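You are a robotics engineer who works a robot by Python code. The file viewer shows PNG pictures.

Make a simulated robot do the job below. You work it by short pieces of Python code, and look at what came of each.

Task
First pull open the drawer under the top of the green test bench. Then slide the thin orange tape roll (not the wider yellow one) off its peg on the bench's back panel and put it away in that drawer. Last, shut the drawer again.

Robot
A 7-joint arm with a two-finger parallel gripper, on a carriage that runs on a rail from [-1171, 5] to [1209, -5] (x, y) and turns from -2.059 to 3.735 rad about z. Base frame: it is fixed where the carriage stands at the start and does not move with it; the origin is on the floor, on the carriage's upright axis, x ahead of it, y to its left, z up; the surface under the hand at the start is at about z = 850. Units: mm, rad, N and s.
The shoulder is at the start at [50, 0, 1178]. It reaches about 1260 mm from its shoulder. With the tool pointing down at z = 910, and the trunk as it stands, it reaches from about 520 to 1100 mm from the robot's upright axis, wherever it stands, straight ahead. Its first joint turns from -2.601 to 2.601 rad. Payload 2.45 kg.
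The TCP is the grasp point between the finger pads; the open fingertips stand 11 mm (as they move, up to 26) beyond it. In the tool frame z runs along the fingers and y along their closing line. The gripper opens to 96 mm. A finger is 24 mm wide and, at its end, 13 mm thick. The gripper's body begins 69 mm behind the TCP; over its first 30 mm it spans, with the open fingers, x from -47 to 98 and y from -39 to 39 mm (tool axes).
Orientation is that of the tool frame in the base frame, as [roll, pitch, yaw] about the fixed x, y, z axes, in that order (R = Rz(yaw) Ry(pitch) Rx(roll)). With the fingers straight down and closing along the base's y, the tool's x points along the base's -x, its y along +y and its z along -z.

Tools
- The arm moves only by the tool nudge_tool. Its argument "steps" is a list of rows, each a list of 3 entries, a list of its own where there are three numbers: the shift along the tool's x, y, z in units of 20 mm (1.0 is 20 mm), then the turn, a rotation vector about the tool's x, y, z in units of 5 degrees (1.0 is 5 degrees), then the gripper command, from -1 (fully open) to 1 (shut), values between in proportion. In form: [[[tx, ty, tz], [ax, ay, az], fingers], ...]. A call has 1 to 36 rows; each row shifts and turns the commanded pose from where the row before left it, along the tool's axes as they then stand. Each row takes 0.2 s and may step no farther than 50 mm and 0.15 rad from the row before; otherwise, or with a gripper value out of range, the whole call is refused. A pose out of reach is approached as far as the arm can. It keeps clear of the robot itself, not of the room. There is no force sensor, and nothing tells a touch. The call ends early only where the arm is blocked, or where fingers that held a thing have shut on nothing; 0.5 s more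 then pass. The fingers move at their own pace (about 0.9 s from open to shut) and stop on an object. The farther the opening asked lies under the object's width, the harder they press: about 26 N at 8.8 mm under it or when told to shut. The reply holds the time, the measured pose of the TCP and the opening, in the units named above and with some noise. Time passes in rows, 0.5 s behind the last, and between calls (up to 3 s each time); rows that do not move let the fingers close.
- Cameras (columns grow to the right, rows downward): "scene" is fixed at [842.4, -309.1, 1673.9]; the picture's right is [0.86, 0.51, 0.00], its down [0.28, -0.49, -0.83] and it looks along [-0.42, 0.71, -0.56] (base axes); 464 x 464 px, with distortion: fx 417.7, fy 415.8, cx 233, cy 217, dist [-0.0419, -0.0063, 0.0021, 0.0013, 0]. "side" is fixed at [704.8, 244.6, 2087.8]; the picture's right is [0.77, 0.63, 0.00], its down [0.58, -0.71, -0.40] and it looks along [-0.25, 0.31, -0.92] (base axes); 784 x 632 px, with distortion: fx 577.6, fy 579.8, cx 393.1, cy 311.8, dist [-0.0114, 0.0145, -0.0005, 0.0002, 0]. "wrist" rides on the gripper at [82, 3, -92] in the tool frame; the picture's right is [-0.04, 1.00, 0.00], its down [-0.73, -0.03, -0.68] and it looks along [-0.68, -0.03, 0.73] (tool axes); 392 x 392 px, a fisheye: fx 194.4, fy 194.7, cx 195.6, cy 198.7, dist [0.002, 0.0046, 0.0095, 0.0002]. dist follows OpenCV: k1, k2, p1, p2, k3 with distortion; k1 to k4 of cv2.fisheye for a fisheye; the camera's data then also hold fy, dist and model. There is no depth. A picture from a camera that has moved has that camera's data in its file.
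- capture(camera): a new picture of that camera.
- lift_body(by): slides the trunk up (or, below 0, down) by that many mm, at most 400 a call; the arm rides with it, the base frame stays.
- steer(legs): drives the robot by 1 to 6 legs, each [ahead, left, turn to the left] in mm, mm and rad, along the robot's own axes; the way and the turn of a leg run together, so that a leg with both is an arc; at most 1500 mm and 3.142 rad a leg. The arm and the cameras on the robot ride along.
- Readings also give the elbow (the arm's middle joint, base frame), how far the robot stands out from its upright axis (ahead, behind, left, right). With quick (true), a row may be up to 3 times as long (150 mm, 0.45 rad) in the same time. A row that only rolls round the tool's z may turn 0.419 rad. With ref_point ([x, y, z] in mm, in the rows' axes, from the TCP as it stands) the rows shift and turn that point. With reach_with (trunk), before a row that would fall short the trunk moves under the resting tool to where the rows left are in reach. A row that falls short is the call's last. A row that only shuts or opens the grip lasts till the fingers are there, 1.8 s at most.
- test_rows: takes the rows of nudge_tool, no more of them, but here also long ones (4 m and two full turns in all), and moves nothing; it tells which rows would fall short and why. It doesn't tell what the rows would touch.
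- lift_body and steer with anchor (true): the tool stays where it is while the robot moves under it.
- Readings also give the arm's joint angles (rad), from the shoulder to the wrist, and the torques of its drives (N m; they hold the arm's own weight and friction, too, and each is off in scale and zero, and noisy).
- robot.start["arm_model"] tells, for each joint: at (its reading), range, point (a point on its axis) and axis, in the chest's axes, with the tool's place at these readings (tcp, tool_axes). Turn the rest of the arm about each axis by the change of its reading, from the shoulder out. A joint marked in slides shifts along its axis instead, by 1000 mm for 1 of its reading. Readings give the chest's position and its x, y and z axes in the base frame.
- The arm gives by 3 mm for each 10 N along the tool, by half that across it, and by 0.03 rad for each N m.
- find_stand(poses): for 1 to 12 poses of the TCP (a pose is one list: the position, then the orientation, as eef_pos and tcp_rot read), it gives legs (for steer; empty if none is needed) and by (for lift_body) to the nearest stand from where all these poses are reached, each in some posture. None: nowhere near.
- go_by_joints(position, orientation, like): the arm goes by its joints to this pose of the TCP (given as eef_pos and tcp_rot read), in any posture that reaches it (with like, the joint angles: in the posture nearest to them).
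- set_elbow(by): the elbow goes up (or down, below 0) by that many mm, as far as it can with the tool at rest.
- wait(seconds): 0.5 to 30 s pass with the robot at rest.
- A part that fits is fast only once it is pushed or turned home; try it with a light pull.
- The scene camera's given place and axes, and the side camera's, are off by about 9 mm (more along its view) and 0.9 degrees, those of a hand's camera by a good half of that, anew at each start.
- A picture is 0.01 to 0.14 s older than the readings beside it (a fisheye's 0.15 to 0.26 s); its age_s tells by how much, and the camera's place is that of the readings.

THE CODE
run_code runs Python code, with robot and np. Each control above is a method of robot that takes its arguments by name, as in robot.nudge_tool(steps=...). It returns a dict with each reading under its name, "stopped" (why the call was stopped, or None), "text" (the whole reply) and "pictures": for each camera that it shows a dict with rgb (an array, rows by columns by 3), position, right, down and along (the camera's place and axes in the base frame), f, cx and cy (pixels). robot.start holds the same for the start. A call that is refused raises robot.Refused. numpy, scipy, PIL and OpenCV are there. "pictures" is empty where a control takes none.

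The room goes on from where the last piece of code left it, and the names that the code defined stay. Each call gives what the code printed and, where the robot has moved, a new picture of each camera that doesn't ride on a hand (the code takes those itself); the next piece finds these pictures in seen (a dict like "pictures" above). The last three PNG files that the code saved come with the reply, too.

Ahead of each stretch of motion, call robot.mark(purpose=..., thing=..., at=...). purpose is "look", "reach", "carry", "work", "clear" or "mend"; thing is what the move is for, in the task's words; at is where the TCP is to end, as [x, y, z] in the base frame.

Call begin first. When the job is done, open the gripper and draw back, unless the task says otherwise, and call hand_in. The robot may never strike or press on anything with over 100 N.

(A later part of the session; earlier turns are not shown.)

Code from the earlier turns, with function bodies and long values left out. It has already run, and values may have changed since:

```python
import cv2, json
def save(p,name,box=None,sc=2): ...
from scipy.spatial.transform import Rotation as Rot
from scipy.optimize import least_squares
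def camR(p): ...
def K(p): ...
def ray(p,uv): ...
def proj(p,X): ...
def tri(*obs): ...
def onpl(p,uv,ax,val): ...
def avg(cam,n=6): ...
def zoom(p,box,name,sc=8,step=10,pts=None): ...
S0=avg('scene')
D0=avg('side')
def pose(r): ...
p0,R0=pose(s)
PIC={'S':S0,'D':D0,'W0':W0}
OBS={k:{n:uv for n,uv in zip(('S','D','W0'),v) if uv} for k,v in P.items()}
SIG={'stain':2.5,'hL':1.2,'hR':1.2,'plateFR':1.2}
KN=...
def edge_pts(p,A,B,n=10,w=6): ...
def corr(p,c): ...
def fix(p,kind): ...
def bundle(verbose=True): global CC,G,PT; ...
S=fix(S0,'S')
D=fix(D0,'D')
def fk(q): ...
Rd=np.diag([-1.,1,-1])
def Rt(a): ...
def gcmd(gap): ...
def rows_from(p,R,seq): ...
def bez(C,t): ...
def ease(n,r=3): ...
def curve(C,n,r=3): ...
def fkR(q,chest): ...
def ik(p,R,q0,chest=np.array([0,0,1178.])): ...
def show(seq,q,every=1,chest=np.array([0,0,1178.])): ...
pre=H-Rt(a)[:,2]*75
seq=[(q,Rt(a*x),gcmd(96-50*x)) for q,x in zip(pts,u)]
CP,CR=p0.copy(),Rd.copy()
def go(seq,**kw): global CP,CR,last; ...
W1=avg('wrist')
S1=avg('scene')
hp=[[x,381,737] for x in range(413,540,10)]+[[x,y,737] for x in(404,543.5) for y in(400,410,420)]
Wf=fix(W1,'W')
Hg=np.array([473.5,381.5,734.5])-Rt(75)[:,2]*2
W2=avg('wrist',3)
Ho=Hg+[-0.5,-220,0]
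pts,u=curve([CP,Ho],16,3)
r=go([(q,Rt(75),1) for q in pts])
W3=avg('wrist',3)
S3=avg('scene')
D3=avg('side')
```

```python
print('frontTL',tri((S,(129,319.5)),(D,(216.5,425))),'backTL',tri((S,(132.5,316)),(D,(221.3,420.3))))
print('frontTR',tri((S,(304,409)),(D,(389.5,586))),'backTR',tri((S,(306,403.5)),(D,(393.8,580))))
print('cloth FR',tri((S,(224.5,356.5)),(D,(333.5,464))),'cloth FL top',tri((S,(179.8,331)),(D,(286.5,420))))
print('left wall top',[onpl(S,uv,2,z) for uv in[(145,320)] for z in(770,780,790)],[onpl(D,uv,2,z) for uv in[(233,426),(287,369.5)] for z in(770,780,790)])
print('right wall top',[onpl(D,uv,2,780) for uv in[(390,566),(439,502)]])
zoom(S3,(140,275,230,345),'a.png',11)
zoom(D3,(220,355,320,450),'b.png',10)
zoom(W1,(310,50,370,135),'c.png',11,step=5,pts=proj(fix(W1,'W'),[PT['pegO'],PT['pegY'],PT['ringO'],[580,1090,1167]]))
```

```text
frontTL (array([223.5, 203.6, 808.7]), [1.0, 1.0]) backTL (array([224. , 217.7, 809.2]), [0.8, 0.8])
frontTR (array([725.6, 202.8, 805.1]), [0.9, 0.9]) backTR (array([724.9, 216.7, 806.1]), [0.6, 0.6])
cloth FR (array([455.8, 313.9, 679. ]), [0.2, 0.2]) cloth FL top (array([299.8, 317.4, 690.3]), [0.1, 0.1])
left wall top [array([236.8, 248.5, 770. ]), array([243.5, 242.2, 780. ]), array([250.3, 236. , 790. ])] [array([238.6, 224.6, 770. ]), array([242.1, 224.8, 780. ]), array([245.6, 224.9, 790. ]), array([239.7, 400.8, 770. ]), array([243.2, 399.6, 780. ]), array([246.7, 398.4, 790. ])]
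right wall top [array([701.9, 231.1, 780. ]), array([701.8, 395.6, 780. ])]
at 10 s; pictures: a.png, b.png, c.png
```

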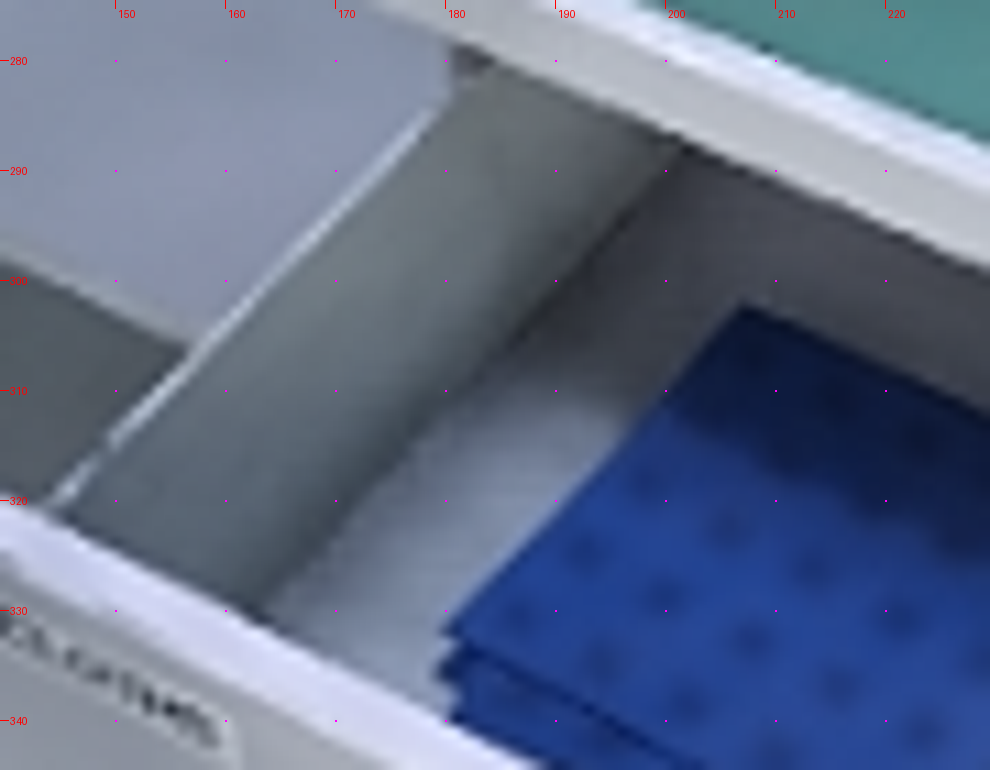

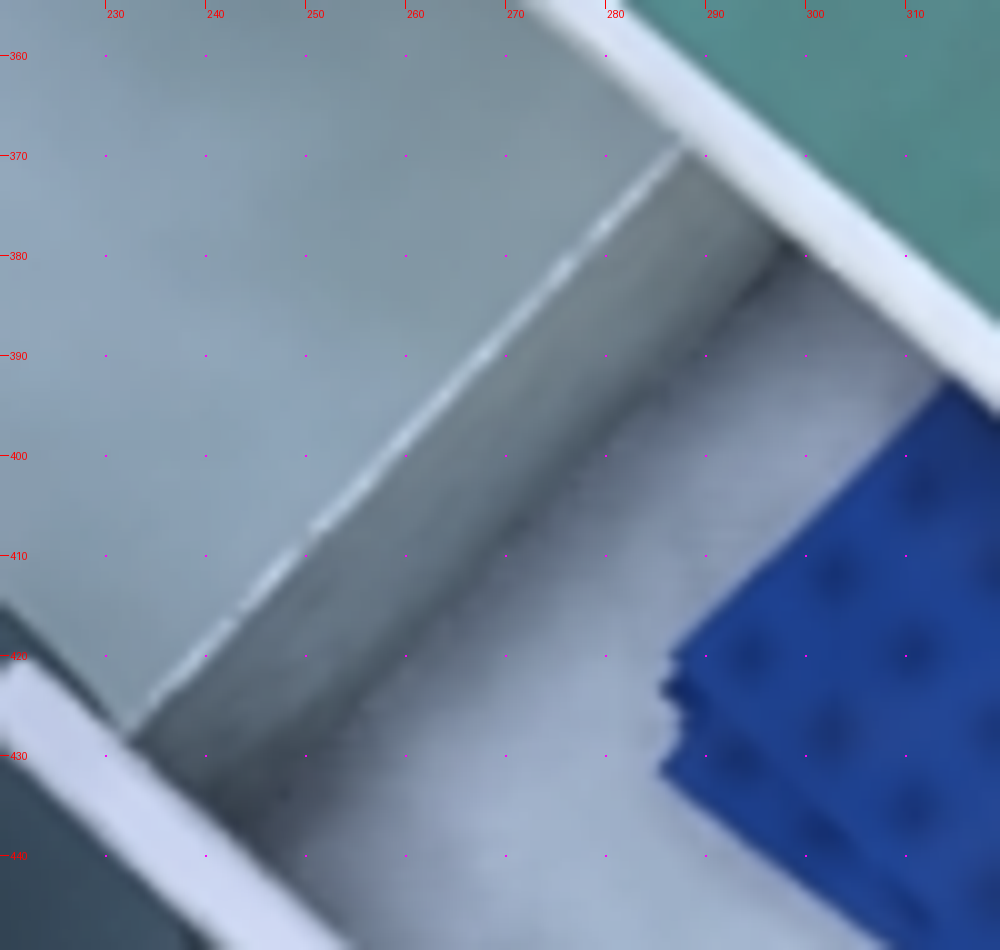

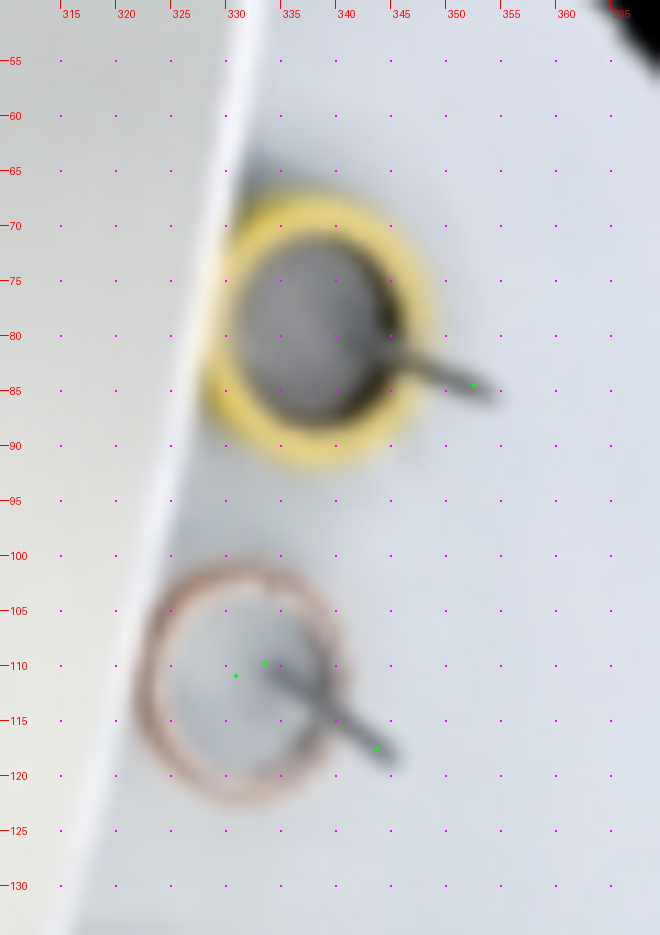

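```python
print([onpl(S,uv,0,244.5) for uv in[(201,288.3),(186,305),(163,330)]],[onpl(D,uv,0,244.5) for uv in[(298,379),(272,406.5)]])
g36=gcmd(36)
B0=Ho-Rt(75)[:,2]*42
seqA=[(Ho,Rt(75),g36)]+[(Ho-Rt(75)[:,2]*d,Rt(75),g36) for d in(8,23,42)]
preR=np.array([580,975,1101.5])
pts,u=curve([B0,B0+[8,-55,150],[570,330,1100],[580,700,1125],preR],28,3)
seqB=[(q,Rt(75+9*x),g36) for q,x in zip(pts,u)]
show(seqA+seqB,last['joint angles'])
print(max(np.linalg.norm(r_[0])*20 for r_ in rows_from(CP,CR,seqA+seqB)))
print(robot.test_rows(steps=rows_from(CP,CR,seqA+seqB))['text'])
```

```text
[array([244.5, 512.7, 672.4]), array([244.5, 425.4, 672. ]), array([244.5, 305.4, 673.7])] [array([244.5, 412.3, 672.8]), array([244.5, 319.3, 675.2])]
1 [473. 160. 735.] [473. -50. 791.] [ 0.12  0.83  0.06  0.06  1.3  -1.48 -0.74] 0.25
2 [473. 152. 737.] [473. -57. 793.] [ 0.13  0.84  0.06  0.06  1.29 -1.49 -0.74] 0.25
3 [473. 137. 741.] [473. -72. 797.] [ 0.17  0.84  0.06  0.06  1.26 -1.52 -0.74] 0.25
4 [473. 119. 746.] [473. -90. 802.] [ 0.21  0.86  0.06  0.06  1.24 -1.55 -0.74] 0.25
5 [474. 116. 756.] [474. -93. 811.] [ 0.22  0.87  0.05  0.05  1.23 -1.56 -0.73] 0.25
6 [476. 113. 776.] [476. -97. 831.] [ 0.22  0.9   0.05  0.05  1.23 -1.58 -0.7 ] 0.25
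7 [480. 115. 807.] [480. -95. 861.] [ 0.22  0.95  0.04  0.04  1.24 -1.59 -0.66] 0.25
8 [488. 129. 845.] [488. -81. 898.] [ 0.18  1.01  0.03  0.03  1.27 -1.59 -0.59] 0.25
9 [496. 150. 879.] [496. -60. 930.] [ 0.13  1.07  0.03  0.03  1.3  -1.57 -0.52] 0.25
10 [504. 177. 909.] [504. -34. 959.] [ 0.07  1.12  0.02  0.02  1.33 -1.54 -0.45] 0.25
11 [512. 207. 936.] [512.  -4. 985.] [ 0.01  1.18  0.02  0.02  1.36 -1.49 -0.39] 0.25
12 [520. 240. 960.] [ 520.   29. 1008.] [-0.06  1.22  0.02  0.02  1.38 -1.44 -0.33] 0.25
13 [527. 275. 982.] [ 527.   63. 1028.] [-0.13  1.27  0.02  0.02  1.4  -1.38 -0.27] 0.25
14 [ 533.  311. 1001.] [ 533.   99. 1046.] [-0.2   1.31  0.03  0.03  1.42 -1.33 -0.22] 0.25
15 [ 539.  348. 1019.] [ 539.  135. 1062.] [-0.27  1.35  0.03  0.03  1.43 -1.27 -0.17] 0.25
16 [ 545.  385. 1034.] [ 545.  173. 1076.] [-0.34  1.38  0.04  0.04  1.43 -1.21 -0.13] 0.25
17 [ 550.  424. 1048.] [ 550.  211. 1089.] [-0.4   1.41  0.05  0.05  1.43 -1.15 -0.1 ] 0.25
18 [ 555.  463. 1060.] [ 555.  250. 1099.] [-0.46  1.43  0.05  0.05  1.44 -1.1  -0.06] 0.25
19 [ 559.  503. 1070.] [ 559.  290. 1109.] [-0.52  1.45  0.07  0.07  1.43 -1.04 -0.03] 0.25
20 [ 563.  543. 1080.] [ 563.  330. 1116.] [-0.57  1.47  0.08  0.08  1.43 -0.99 -0.01] 0.25
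21 [ 567.  584. 1087.] [ 567.  370. 1123.] [-0.62  1.48  0.09  0.09  1.43 -0.94  0.01] 0.25
22 [ 570.  625. 1094.] [ 570.  411. 1128.] [-0.67  1.5   0.1   0.1   1.43 -0.9   0.03] 0.25
23 [ 572.  665. 1099.] [ 572.  451. 1132.] [-0.71  1.5   0.12  0.12  1.43 -0.86  0.04] 0.25
24 [ 574.  707. 1103.] [ 574.  492. 1134.] [-0.75  1.51  0.13  0.13  1.43 -0.82  0.05] 0.25
25 [ 576.  748. 1106.] [ 576.  533. 1136.] [-0.79  1.51  0.15  0.15  1.43 -0.78  0.06] 0.25
26 [ 578.  789. 1107.] [ 578.  574. 1136.] [-0.83  1.52  0.16  0.16  1.43 -0.74  0.07] 0.25
27 [ 579.  830. 1108.] [ 579.  616. 1135.] [-0.86  1.52  0.18  0.18  1.44 -0.71  0.07] 0.25
28 [ 579.  872. 1107.] [ 579.  657. 1133.] [-0.89  1.52  0.19  0.19  1.44 -0.68  0.06] 0.25
29 [ 580.  913. 1106.] [ 580.  698. 1130.] [-0.92  1.52  0.21  0.21  1.45 -0.65  0.06] 0.25
30 [ 580.  944. 1104.] [ 580.  729. 1128.] [-0.94  1.51  0.22  0.22  1.46 -0.63  0.06] 0.25
31 [ 580.  965. 1102.] [ 580.  749. 1125.] [-0.96  1.51  0.23  0.23  1.47 -0.62  0.05] 0.25
32 [ 580.  975. 1102.] [ 580.  760. 1124.] [-0.96  1.51  0.23  0.23  1.47 -0.61  0.05] 0.25
41.35254559398387
every row is in reach
at 10 s; pictures: scene, side
```

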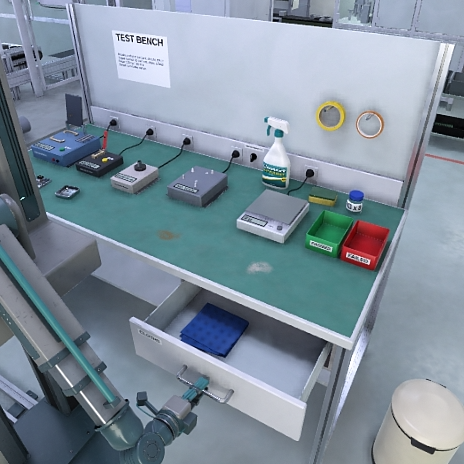

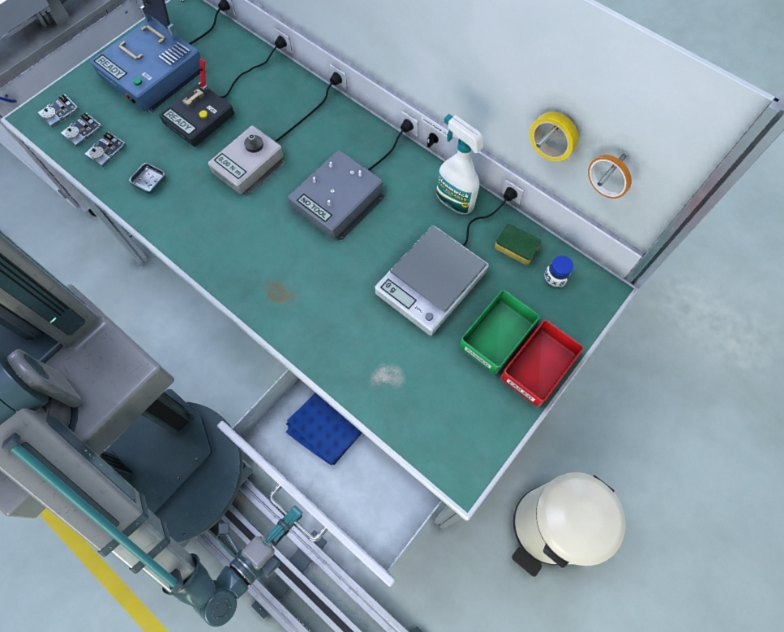

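```python
robot.mark(purpose='clear',thing='drawer handle',at=B0.tolist())
r=go(seqA)
if not r['stopped']:
    robot.mark(purpose='reach',thing='thin orange tape roll',at=preR.tolist())
    r=go(seqB)
W4=avg('wrist');S4=avg('scene');D4=avg('side');r4=r
save(W4,'a.png',sc=2.5)
def circ(c,n,r_,N=36):
    n=np.array(n,float);n/=np.linalg.norm(n);a=np.cross(n,[1,0,0]);a/=np.linalg.norm(a);b=np.cross(a,n)
    t=np.linspace(0,2*np.pi,N,endpoint=False);return np.array(c)+r_*(np.outer(np.cos(t),b)+np.outer(np.sin(t),a))
zoom(W4,(160,70,340,230),'b.png',6,pts=proj(fix(W4,'W'),np.r_[circ(PT['ringO'],Rt(84)[:,2],45),[PT['pegO']]]))
zoom(D4,(530,120,660,260),'c.png',7)
```

```text
stopped None t 11.6 pos [473.4 119.2 745.8] err [ 0.4  0.2 -0.1] [-0.08 -0.17  0.32] gap 35.8
 q [0.208, 0.855, 0.049, 0.065, 1.236, -1.552, -0.744] tau [-0.42, 16.4, -24.83, -16.64, 0.76, -1.09, 0.15] chest [-0.1, 0.1, 1177.2]
stopped None t 17.7 pos [ 579.4  975.1 1101.8] err [-0.6  0.1  0.3] [-0.14 -0.    0.09] gap 35.8
 q [-0.962, 1.513, 0.229, 0.241, 1.466, -0.609, 0.054] tau [-1.34, 36.38, -0.81, -0.88, 0.64, 0.16, 0.18] chest [-0.1, -0.0, 1177.2]
at 18 s; pictures: scene, side, a.png, b.png, c.png
```

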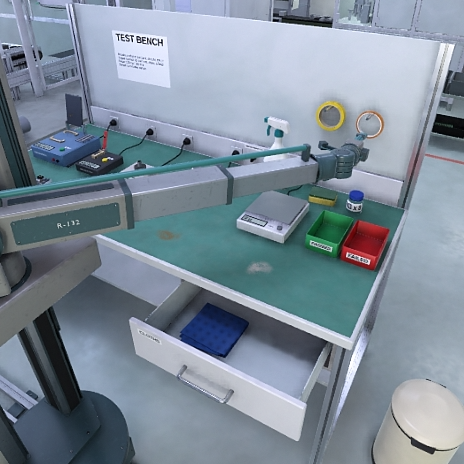

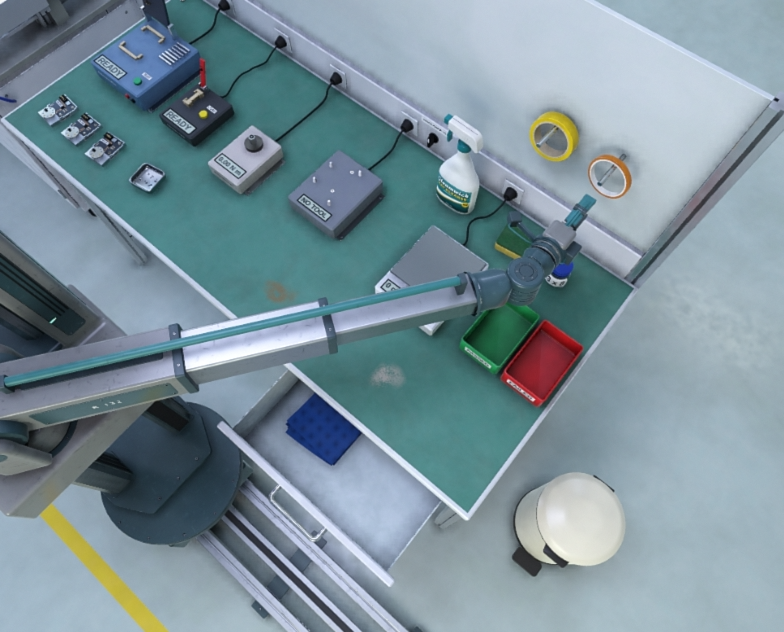

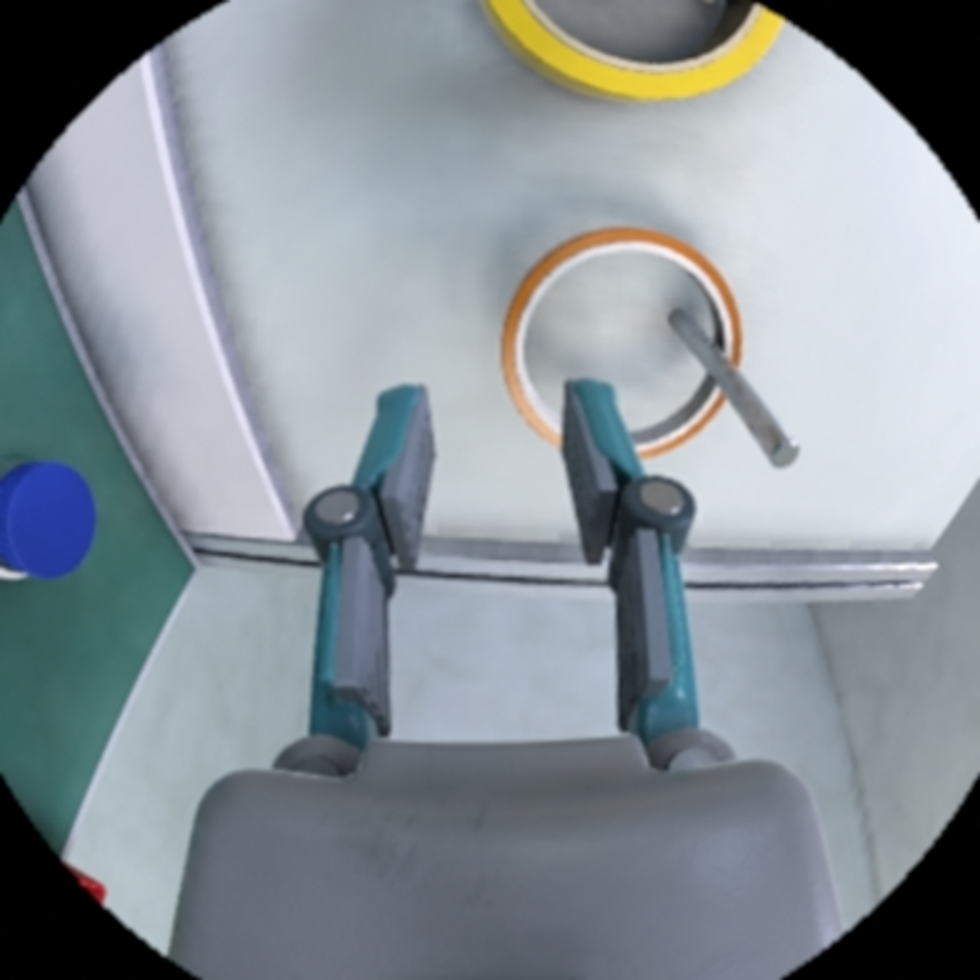

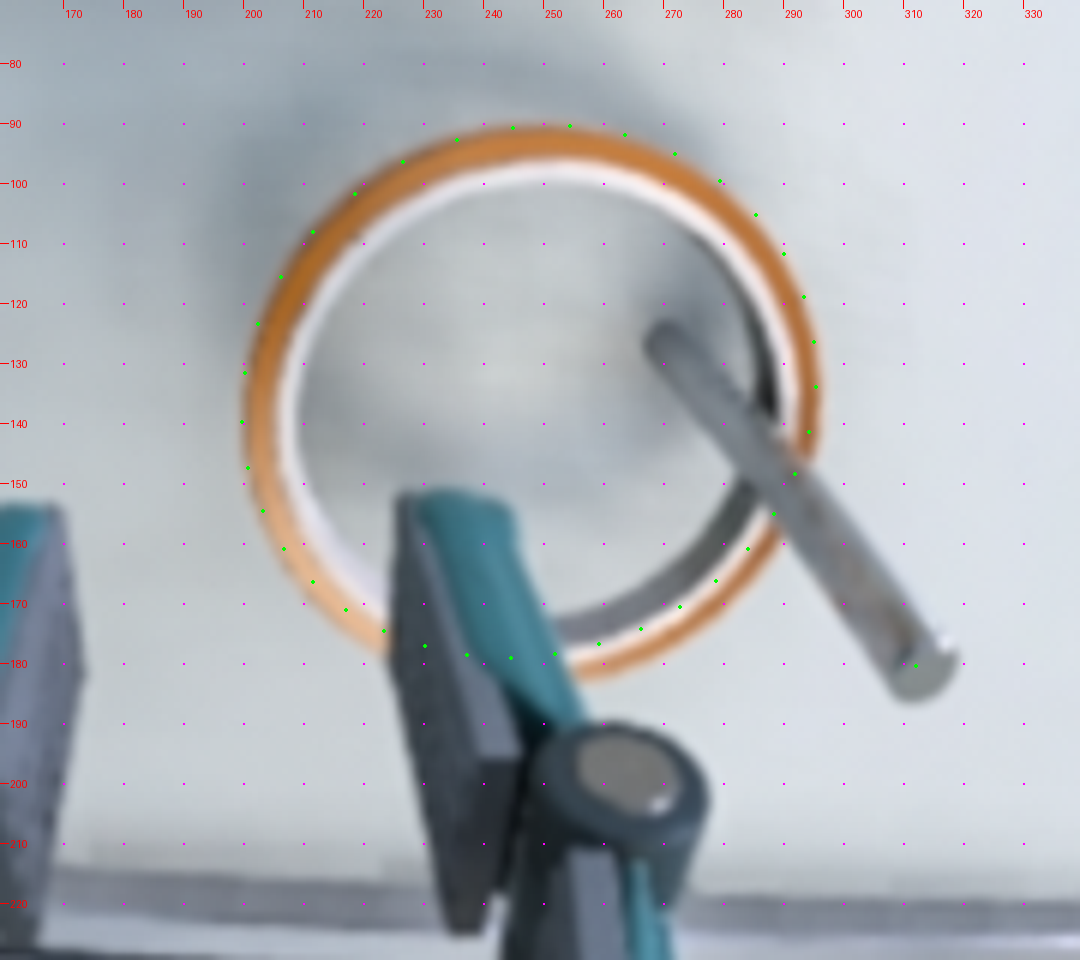

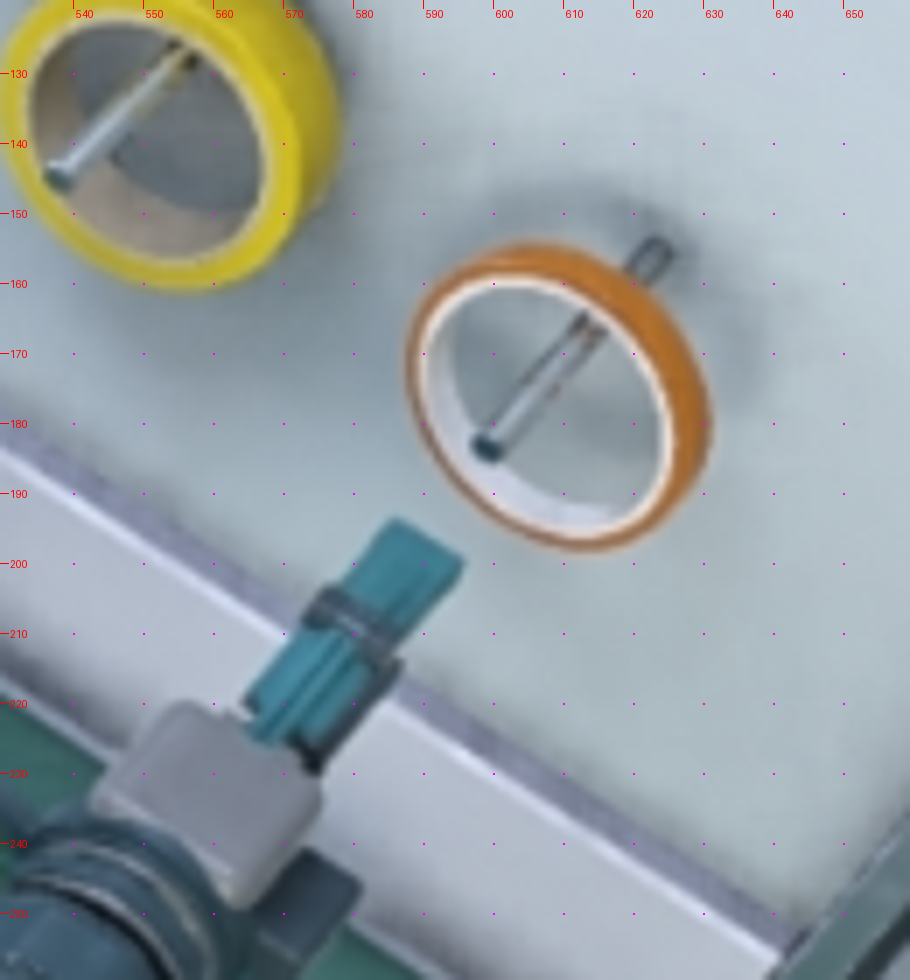

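```python
p4,R4=pose(r4)
PIC['W4']=W4;PIC['W1']=W1
OBS['pegO']['W4']=(313.5,182);OBS['pegO']['W1']=(344.7,118.2);OBS['pegY']['W1']=(353.7,85.3)
OBS['pegB']={'W4':(270.8,126.5),'D':(623.5,155),'W1':(334.3,110.5)};SIG['pegB']=1
OBS['cap']['W4']=(20.5,207.5);SIG['cap']=1
OBS['matBR']['W4']=(77,228);SIG['matBR']=1
OBS['postR']={'S':(270.3,329.8),'W1':(206.3,175.3)};SIG['postR']=1
KN+=[('D',(586,193.3),p4+R4@[12,28,24.5],1.2),('D',(596,199.8),p4+R4@[-12,28,24.5],1.2)]
bundle()
S=fix(S0,'S');D=fix(D0,'D');Wf=fix(W4,'W')
def ringedges(p,c,rmin,rmax,skip=()):
    im=p['rgb'].astype(np.float32);o=(im[:,:,0]-im[:,:,2]);I=[];O=[]
    for a in range(0,360,8):
        if any(lo<=a<=hi for lo,hi in skip): continue
        d=np.array([np.cos(np.radians(a)),np.sin(np.radians(a))]);ss=np.arange(rmin,rmax,.1);q=(np.array(c)+ss[:,None]*d).astype(np.float32)
        v=cv2.remap(o,q[:,:1],q[:,1:],cv2.INTER_CUBIC).ravel();m=v.argmax()
        if v[m]<35: continue
        i=m
        while i>0 and v[i]>v[m]/2: i-=1
        j=m
        while j<len(v)-1 and v[j]>(v[m]+v[-1])/2: j+=1
        I.append(q[i]);O.append(q[j])
    return np.array(I),np.array(O)
EW=ringedges(Wf,(248,138),33,56,skip=[(5,35),(72,128)]);EDd=ringedges(D,(608,177),12,28);ES=ringedges(S,(369,124),8,18)
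def polyd(Pp,Q):
    h=cv2.convexHull(Pp.astype(np.float32))[:,0]
    idx=cv2.convexHull(Pp.astype(np.float32),returnPoints=False).ravel();h=Pp[idx]
    e=np.roll(h,-1,0)-h;n=np.c_[e[:,1],-e[:,0]];n/=np.linalg.norm(n,axis=1)[:,None]
    if (n*(h-h.mean(0))).sum()<0:n=-n
    return ((Q[:,None]-h[None])*n[None]).sum(2).max(1)
def rf(x):
    c=x[:3];n=Rot.from_euler('xz',x[3:5],degrees=True).apply([0,1,0]);Rc,Ro,w=x[5:8];r=[]
    for p,E,b,wt in((Wf,EW,x[8],1),(D,EDd,x[9],1),(S,ES,x[10],.7)):
        r.append((polyd(proj(p,circ(c,n,Rc,90)),E[0])+b)*wt)
        r.append((polyd(proj(p,np.r_[circ(c,n,Ro,90),circ(c+n*w,n,Ro,90)]),E[1])-b)*wt)
    return np.r_[np.concatenate(r),x[8]*3]
sol=least_squares(rf,[580,1049,1138,-6,0,41,45,19,0,0,0]);print(sol.x.round(2),np.sqrt(np.mean(sol.fun**2)))
RG=sol.x;d=PT['pegO']-PT['pegB'];print(d,np.degrees(np.arctan2(d[2],-d[1])))
```

```text
kn S [ 0.3 -0.2]
  kn S [-0.6  0.2]
  kn S [-0.2  0.2]
  kn S [-0.3  0.5]
  kn D [-0.2  0.7]
  kn D [ 0.8 -0.1]
  kn W0 [-2.   1.5]
  kn W0 [-1.1 -1. ]
  kn W0 [ 1.2 -0.3]
  kn W0 [ 1. -2.]
  kn D [ 0.2 -0.5]
  kn D [ 0.5 -0.4]
  edges [ 0.   0.1 -0.1 -0.   0.1  0.3 -0.2  0.1 -0.1  0.1  0.2 -0.2  0.2  0.2  0.3 -0.  -0.   0.  -0.5 -0.5 -0.5 -0.5 -0.2  0.7  0.3  0.3  0.1 -0.3  0.4
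  0.8  0.9 -0.1  0.6 -0.   0.2 -0.1 -0.1  0.  -0.1 -0.4 -0.   0.6  0.6 -1.1 -1.1 -0. ]
[[-3.2862  4.4985 -7.6042 -0.01    0.0082  0.0026]
 [-4.0665 -0.8515 -1.4767 -0.007  -0.0046 -0.0095]
 [-1.7408  1.111   6.8988 -0.0053 -0.0021 -0.0012]] [847.05947797  -0.00218758] 13.577897027860672
matFR [759.7 406.9 847.1] [1.4 1.1 1.3]
matBR [ 759.9 1063.1  847.1] [2.  2.3 1.3]
btn [439.6 679.4 894.3] [1.2 1.5 1.7]
cap [600.8 966.4 917.6] [1.7 2.  3.4]
redBR [745.2 831.6 903.5] [1.6 3.  4. ]
redBL [645.2 833.8 902.2] [1.6 3.1 4.1]
grBL [531.2 835.  901.8] [1.7 3.1 4.2]
plateFR [459.5 710.1 897.6] [1.9 2.7 2.9]
pegO [ 581.8  993.7 1180.2] [1.1 1.2 1. ]
pegY [ 442.   993.4 1180.5] [1.4 1.8 1.3]
ringO [ 581.6 1051.2 1139.5] [1.6 4.  3.8]
hL [404.4 380.4 735.8] [3.  3.  5.6]
hR [543.2 378.6 735.8] [2.6 3.  5.6]
stain [449.2 524.6 847.1] [3.3 3.1 1.3]
lcdBR [391.6 692.7 892.2] [1.1 1.7 1.9]
lcdFR [393.  666.8 890.2] [1.1 1.6 1.9]
lcdBL [307.8 692.2 892.7] [1.1 2.  2.3]
lcdFL [308.1 665.3 891. ] [1.1 2.  2.4]
pegB [ 581.8 1092.4 1168.2] [1.4 2.3 1.3]
postR [544.2 419.6 734.8] [2.3 2.9 1.6]
[ 581.96 1049.93 1139.77   -6.24   -7.83   41.9    45.8     6.77    0.15    0.62    0.7 ] 0.1791156907597866
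[ -0.04198956 -98.74434844  12.04397953] 6.954092840643034
at 18 s; pictures: none, as the robot has not moved
```

```python
def nrm(x): return Rot.from_euler('xz',x[3:5],degrees=True).apply([0,1,0])
def snap(p,Pp,cen,ch,sign,w=2.2,mask=None,thr=8):
    im=p['rgb'].astype(np.float32)@np.array(ch,np.float32);out=[]
    T=np.roll(Pp,-1,0)-np.roll(Pp,1,0)
    for u,t in zip(Pp,T):
        a=np.degrees(np.arctan2(*(u-cen)[::-1]))%360
        if mask and not mask(a): continue
        n=np.array([t[1],-t[0]]);n/=np.linalg.norm(n)
        if n@(u-cen)<0:n=-n
        ss=np.arange(-w,w,.1);f=lambda s_:cv2.remap(im,*[(u[k]+s_*n[k]).astype(np.float32)[:,None] for k in(0,1)],cv2.INTER_CUBIC).ravel()
        g=sign*(f(ss+.6)-f(ss-.6));i=g.argmax()
        if g[i]>thr and 0<i<len(ss)-1: out.append(u+ss[i]*n)
    return np.array(out)
x=RG.copy();x[7]=10;c=x[:3];n=nrm(x)
mW=lambda a: not(3<a<38 or 70<a<130)
E=[]
for p,cen,mk in((Wf,np.array([248,138]),mW),(D,np.array([608,177]),None),(S,np.array([369,124]),None)):
    a=snap(p,proj(p,circ(c,n,41.7,60)),cen,[0,.5,.5],-1,1.5,mk)
    Pp=proj(p,np.r_[circ(c,n,45.8,60),circ(c+n*10,n,45.8,60)]);Pp=Pp[cv2.convexHull(Pp.astype(np.float32),returnPoints=False).ravel()]
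    b=snap(p,Pp,cen,[0,.5,.5],1,1.8,mk);E.append((p,a,b));print(len(a),len(b))
# inner bore edges in wrist picture
ib=snap(Wf,proj(Wf,circ(c+n*10,n,38.5,60)),np.array([248,138]),[.3,.4,.3],-1,2.5,lambda a:25<a<75 or a>340)
if_=snap(Wf,proj(Wf,circ(c,n,38.5,60)),np.array([248,138]),[.5,.3,.2],1,2.0,lambda a:30<a<75 or a>170)
def rf2(x):
    c=x[:3];n=nrm(x);Rc,Ro,w,Ri=x[5:9];r=[]
    for (p,a,b),bi in zip(E,x[9:]):
        r.append(polyd(proj(p,circ(c,n,Rc,120)),a)+bi)
        r.append(polyd(proj(p,np.r_[circ(c,n,Ro,120),circ(c+n*w,n,Ro,120)]),b)-bi)
    r.append(polyd(proj(Wf,circ(c+n*w,n,Ri,120)),ib));r.append(polyd(proj(Wf,circ(c,n,Ri,120)),if_))
    return np.r_[np.concatenate(r),x[9:]*5]
sol=least_squares(rf2,np.r_[x[:8],38,0,0,0]);print(sol.x.round(2),np.sqrt(np.mean(sol.fun**2)));RG=x=sol.x
c=x[:3];n=nrm(x)
pp=np.r_[circ(c,n,x[5]),circ(c,n,x[6]),circ(c+n*x[7],n,x[6]),circ(c+n*x[7],n,x[8])]
zoom(W4,(190,80,325,195),'a.png',8,pts=proj(Wf,pp));zoom(D0,(580,145,640,205),'b.png',15,pts=proj(D,pp))
```

```text
43 45
60 62
60 62
[ 581.85 1049.43 1139.53   -5.53   -7.3    41.43   45.79   10.29   38.44   -0.02   -0.01    0.01] 0.26781660134208923
at 18 s; pictures: a.png, b.png
```

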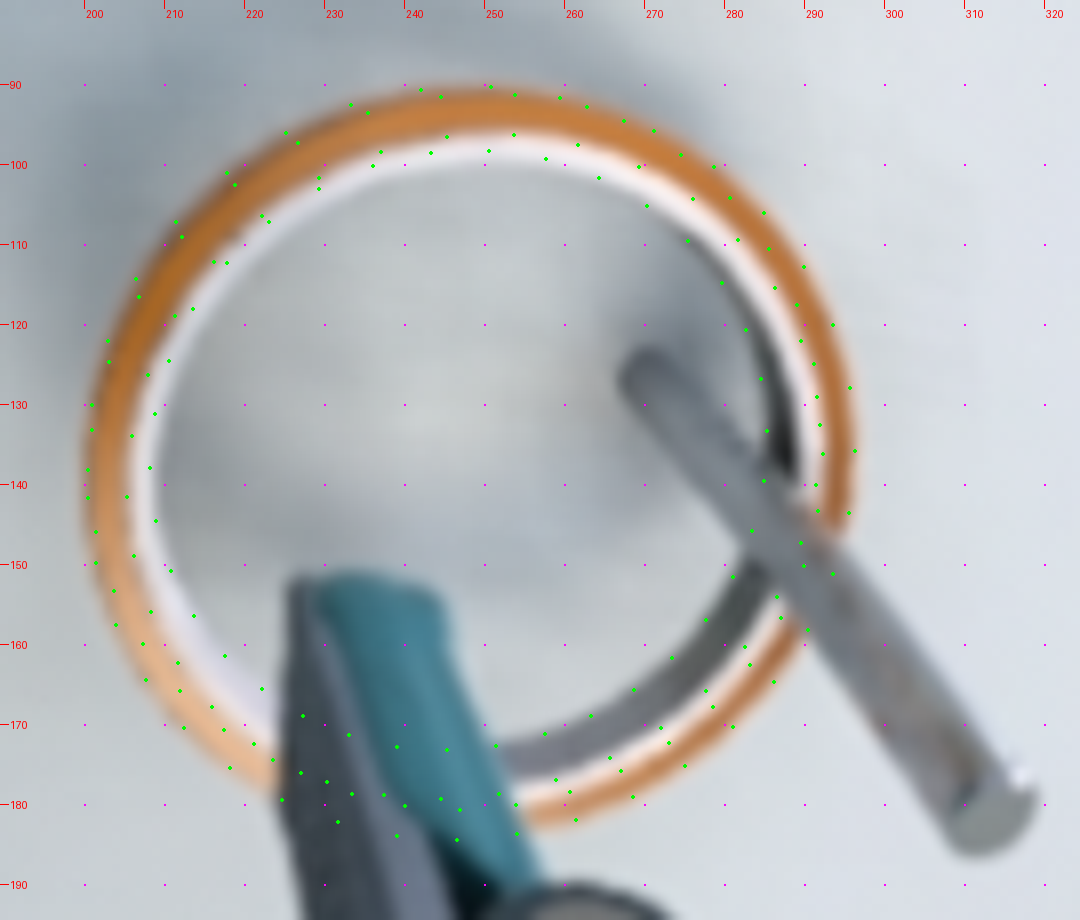

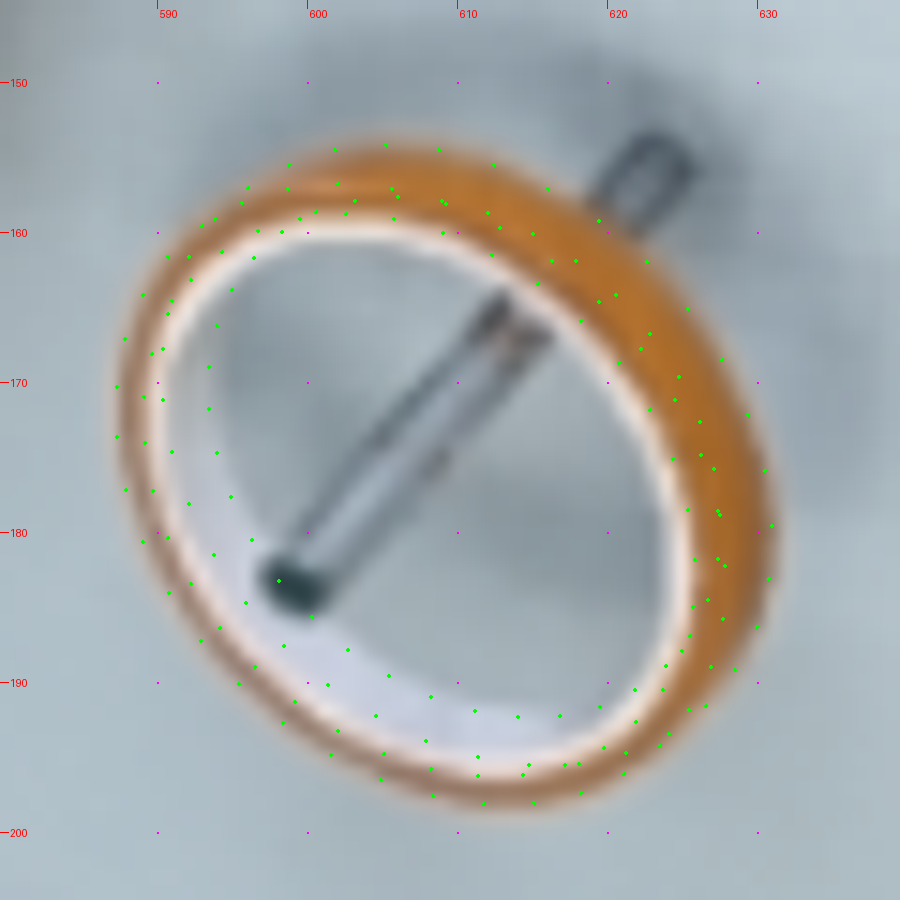

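```python
Rg=Rot.from_euler('z',-7,degrees=True).as_matrix()@Rt(84.3)
print(Rg[:,2],n)
Pg=c+Rg[:,2]*(13-26)-Rg[:,1]*40.5
from scipy.spatial.transform import Slerp
def sl(A,B,t): return Slerp([0,1],Rot.from_matrix([A,B]))(float(np.clip(t,0,1))).as_matrix()
pts,u=curve([CP,Pg-Rg[:,2]*25,Pg],7,2)
Rs=CR.copy()
robot.mark(purpose='reach',thing='thin orange tape roll',at=Pg.tolist())
r=go([(q,sl(Rs,Rg,x*1.3),gcmd(36-8*x)) for q,x in zip(pts,u)]+[(Pg,Rg,gcmd(28)),(Pg,Rg,1)])
W5=avg('wrist',4);D5=avg('side',4);r5=r
save(W5,'a.png',sc=2.5);zoom(D5,(530,120,660,260),'c.png',7)
```

```text
[ 0.12126677  0.98763858 -0.09931975] [ 0.12646805  0.98728429 -0.09630973]
stopped None t 20.1 pos [ 579.5 1032.2 1101.7] err [-0.3 -0.4  1.2] [ 0.21  0.2  -0.14] gap 10.7
 q [-1.019, 1.513, 0.246, 0.258, 1.464, -0.429, 0.075] tau [-1.59, 31.82, -1.62, -1.19, 0.05, -0.12, 0.08] chest [-0.3, -0.3, 1177.3]
at 20 s; pictures: scene, side, a.png, c.png
```

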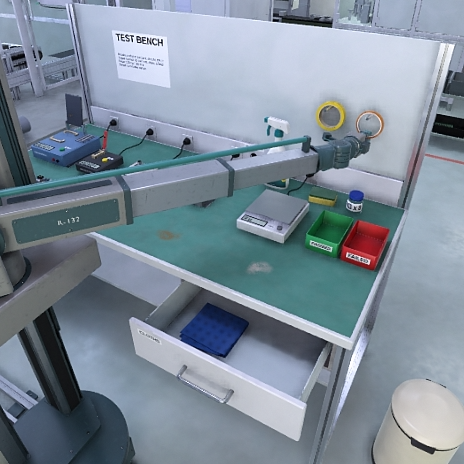

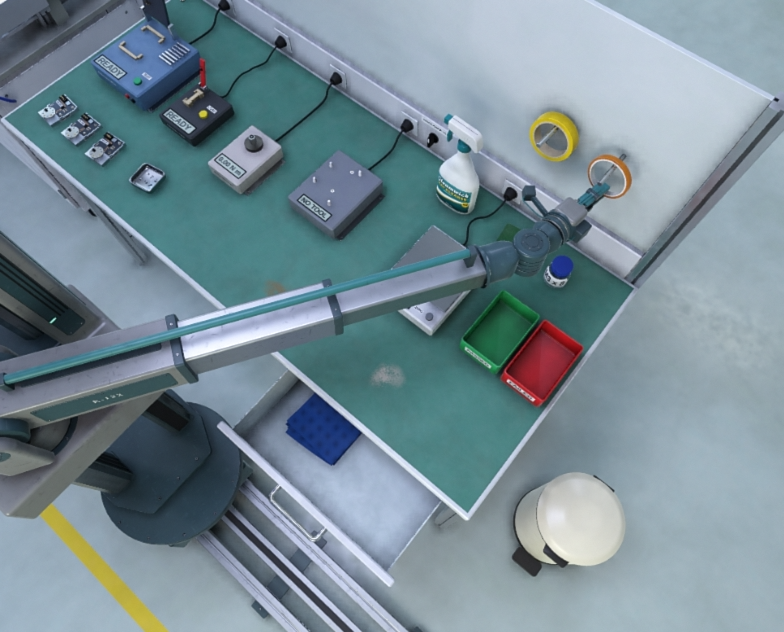

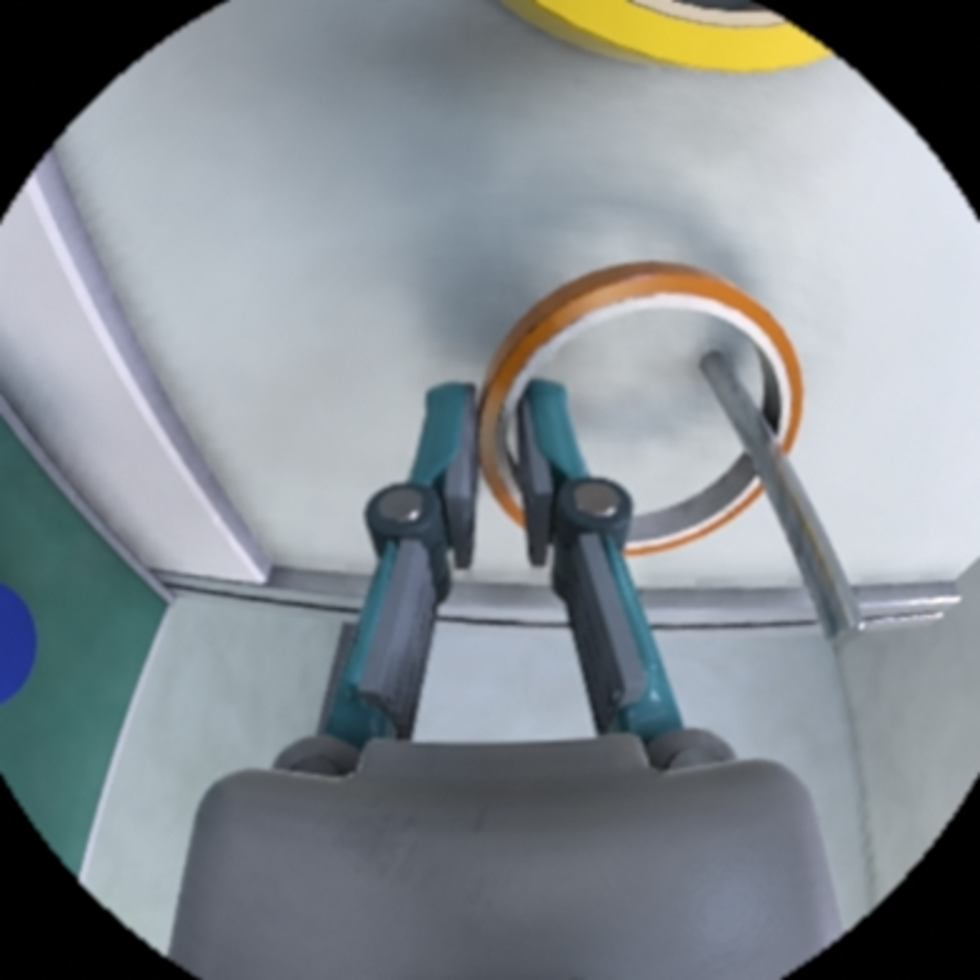

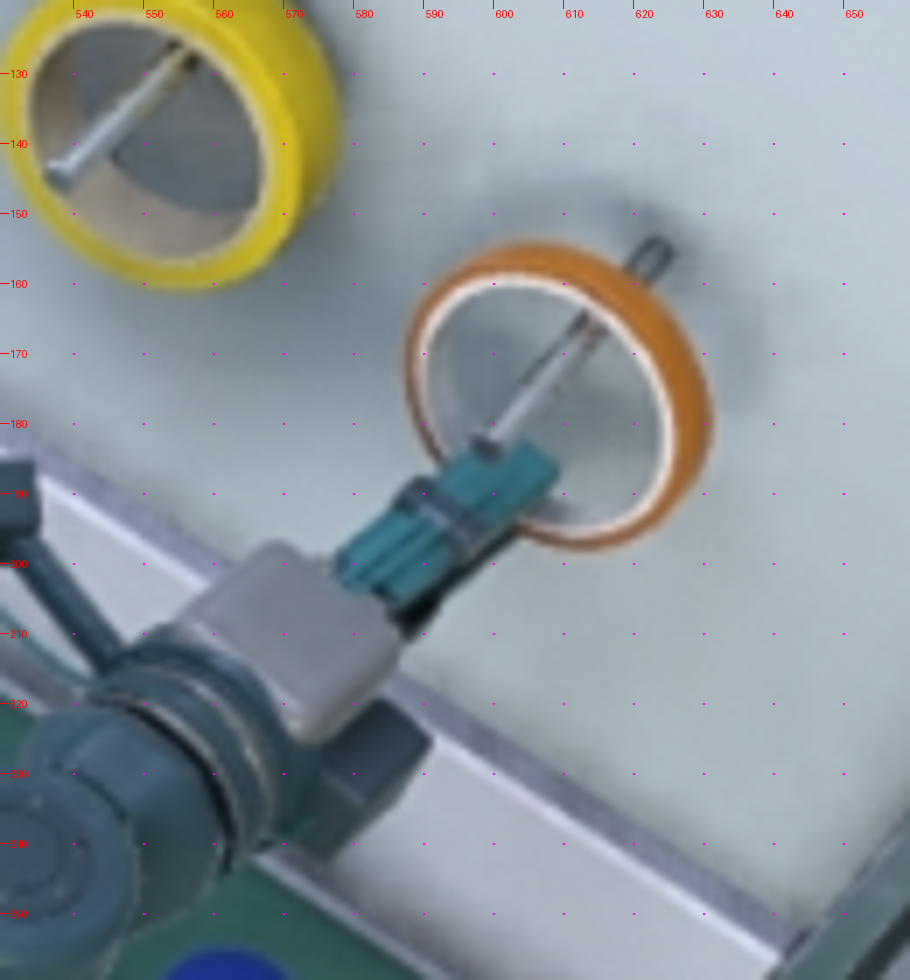

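```python
pd=(PT['pegO']-PT['pegB']);pd/=np.linalg.norm(pd)
Pout=Pg+pd*105+[0,0,9]
pts,u=curve([Pg,Pg+pd*8+[0,0,10],Pg+pd*30+[0,0,9],Pout],9,2)
robot.mark(purpose='carry',thing='thin orange tape roll',at=Pout.tolist())
r=go([(q,Rg,1) for q in pts])
W6=avg('wrist',4);r6=r
save(W6,'a.png',sc=2.5)
Pab=np.array([580,286,790.])
pts,u=curve([Pout,Pout+pd*260,[580,286,1130],[580,286,960],Pab],28,3)
seqC=[(q,sl(Rg,Rd,x/0.82),1) for q,x in zip(pts,u)]
show(seqC,last['joint angles'])
print([ (q+R_@[0,87,24]).round().tolist() for q,R_,g in seqC[14:]])
print(robot.test_rows(steps=rows_from(CP,CR,seqC+[([580,286,700],Rd,1)]))['text'])
```

```text
stopped None t 22.3 pos [ 579.9  929.9 1121.6] err [ 0.2  1.5 -0.6] [ 0.03  0.11 -0.02] gap 10.7
 q [-0.956, 1.531, 0.202, 0.215, 1.436, -0.494, 0.101] tau [-0.98, 33.94, -0.09, -0.45, 0.6, 0.06, 0.12] chest [-0.1, -0.0, 1177.2]
1 [ 580.  920. 1123.] [ 554.  706. 1149.] [-0.95  1.54  0.2   0.2   1.39 -0.5   0.14] 1
2 [ 580.  903. 1125.] [ 554.  690. 1158.] [-0.94  1.55  0.2   0.2   1.3  -0.53  0.22] 1
3 [ 580.  878. 1127.] [ 555.  667. 1172.] [-0.92  1.56  0.19  0.19  1.19 -0.56  0.32] 1
4 [ 580.  844. 1130.] [ 556.  637. 1189.] [-0.9   1.58  0.18  0.18  1.06 -0.63  0.42] 1
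5 [ 580.  810. 1132.] [ 558.  608. 1206.] [-0.87  1.61  0.17  0.17  0.95 -0.69  0.51] 1
6 [ 580.  776. 1132.] [ 559.  579. 1221.] [-0.85  1.63  0.16  0.16  0.86 -0.77  0.57] 1
7 [ 580.  742. 1132.] [ 560.  552. 1235.] [-0.82  1.65  0.15  0.15  0.79 -0.84  0.62] 1
8 [ 580.  708. 1132.] [ 562.  526. 1248.] [-0.8   1.67  0.14  0.14  0.72 -0.92  0.65] 1
9 [ 580.  674. 1130.] [ 563.  501. 1259.] [-0.77  1.68  0.13  0.13  0.67 -1.    0.67] 1
10 [ 580.  640. 1127.] [ 565.  476. 1268.] [-0.75  1.7   0.12  0.12  0.61 -1.07  0.69] 1
11 [ 580.  606. 1123.] [ 566.  453. 1276.] [-0.72  1.71  0.12  0.12  0.57 -1.15  0.69] 1
12 [ 580.  573. 1118.] [ 568.  431. 1281.] [-0.69  1.72  0.11  0.11  0.52 -1.22  0.69] 1
13 [ 580.  539. 1112.] [ 569.  409. 1285.] [-0.67  1.73  0.1   0.1   0.48 -1.29  0.68] 1
14 [ 580.  506. 1104.] [ 570.  389. 1285.] [-0.64  1.73  0.1   0.1   0.43 -1.35  0.67] 1
15 [ 580.  474. 1094.] [ 572.  370. 1283.] [-0.62  1.73  0.09  0.09  0.38 -1.41  0.65] 1
16 [ 580.  442. 1081.] [ 573.  352. 1278.] [-0.59  1.73  0.09  0.09  0.34 -1.46  0.63] 1
17 [ 580.  412. 1066.] [ 574.  336. 1269.] [-0.57  1.72  0.08  0.08  0.29 -1.5   0.6 ] 1
18 [ 580.  383. 1048.] [ 576.  322. 1256.] [-0.55  1.7   0.08  0.08  0.23 -1.53  0.58] 1
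19 [ 580.  357. 1026.] [ 577.  311. 1238.] [-0.53  1.67  0.08  0.08  0.18 -1.55  0.55] 1
20 [ 580.  334. 1001.] [ 578.  303. 1215.] [-0.52  1.63  0.07  0.07  0.12 -1.55  0.53] 1
21 [580. 316. 972.] [ 579.  301. 1189.] [-0.52  1.59  0.07  0.07  0.06 -1.55  0.52] 1
22 [580. 303. 941.] [ 580.  303. 1158.] [-0.52  1.54  0.08  0.08 -0.   -1.54  0.52] 1
23 [580. 294. 908.] [ 580.  294. 1125.] [-0.51  1.48  0.07  0.07  0.   -1.48  0.51] 1
24 [580. 289. 875.] [ 580.  289. 1091.] [-0.5   1.43  0.07  0.07 -0.   -1.43  0.5 ] 1
25 [580. 287. 841.] [ 580.  287. 1058.] [-0.5   1.37  0.08  0.08 -0.   -1.37  0.5 ] 1
26 [580. 286. 815.] [ 580.  286. 1032.] [-0.49  1.33  0.08  0.08  0.   -1.33  0.49] 1
27 [580. 286. 798.] [ 580.  286. 1015.] [-0.49  1.31  0.08  0.08 -0.   -1.31  0.49] 1
28 [580. 286. 790.] [ 580.  286. 1007.] [-0.49  1.29  0.08  0.08  0.   -1.29  0.49] 1
[[583.0, 562.0, 1114.0], [583.0, 531.0, 1096.0], [582.0, 502.0, 1074.0], [582.0, 473.0, 1050.0], [581.0, 447.0, 1022.0], [581.0, 424.0, 990.0], [580.0, 405.0, 955.0], [580.0, 390.0, 917.0], [580.0, 381.0, 884.0], [580.0, 376.0, 851.0], [580.0, 374.0, 817.0], [580.0, 373.0, 791.0], [580.0, 373.0, 774.0], [580.0, 373.0, 766.0]]
every row is in reach
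at 22 s; pictures: scene, side, a.png
```

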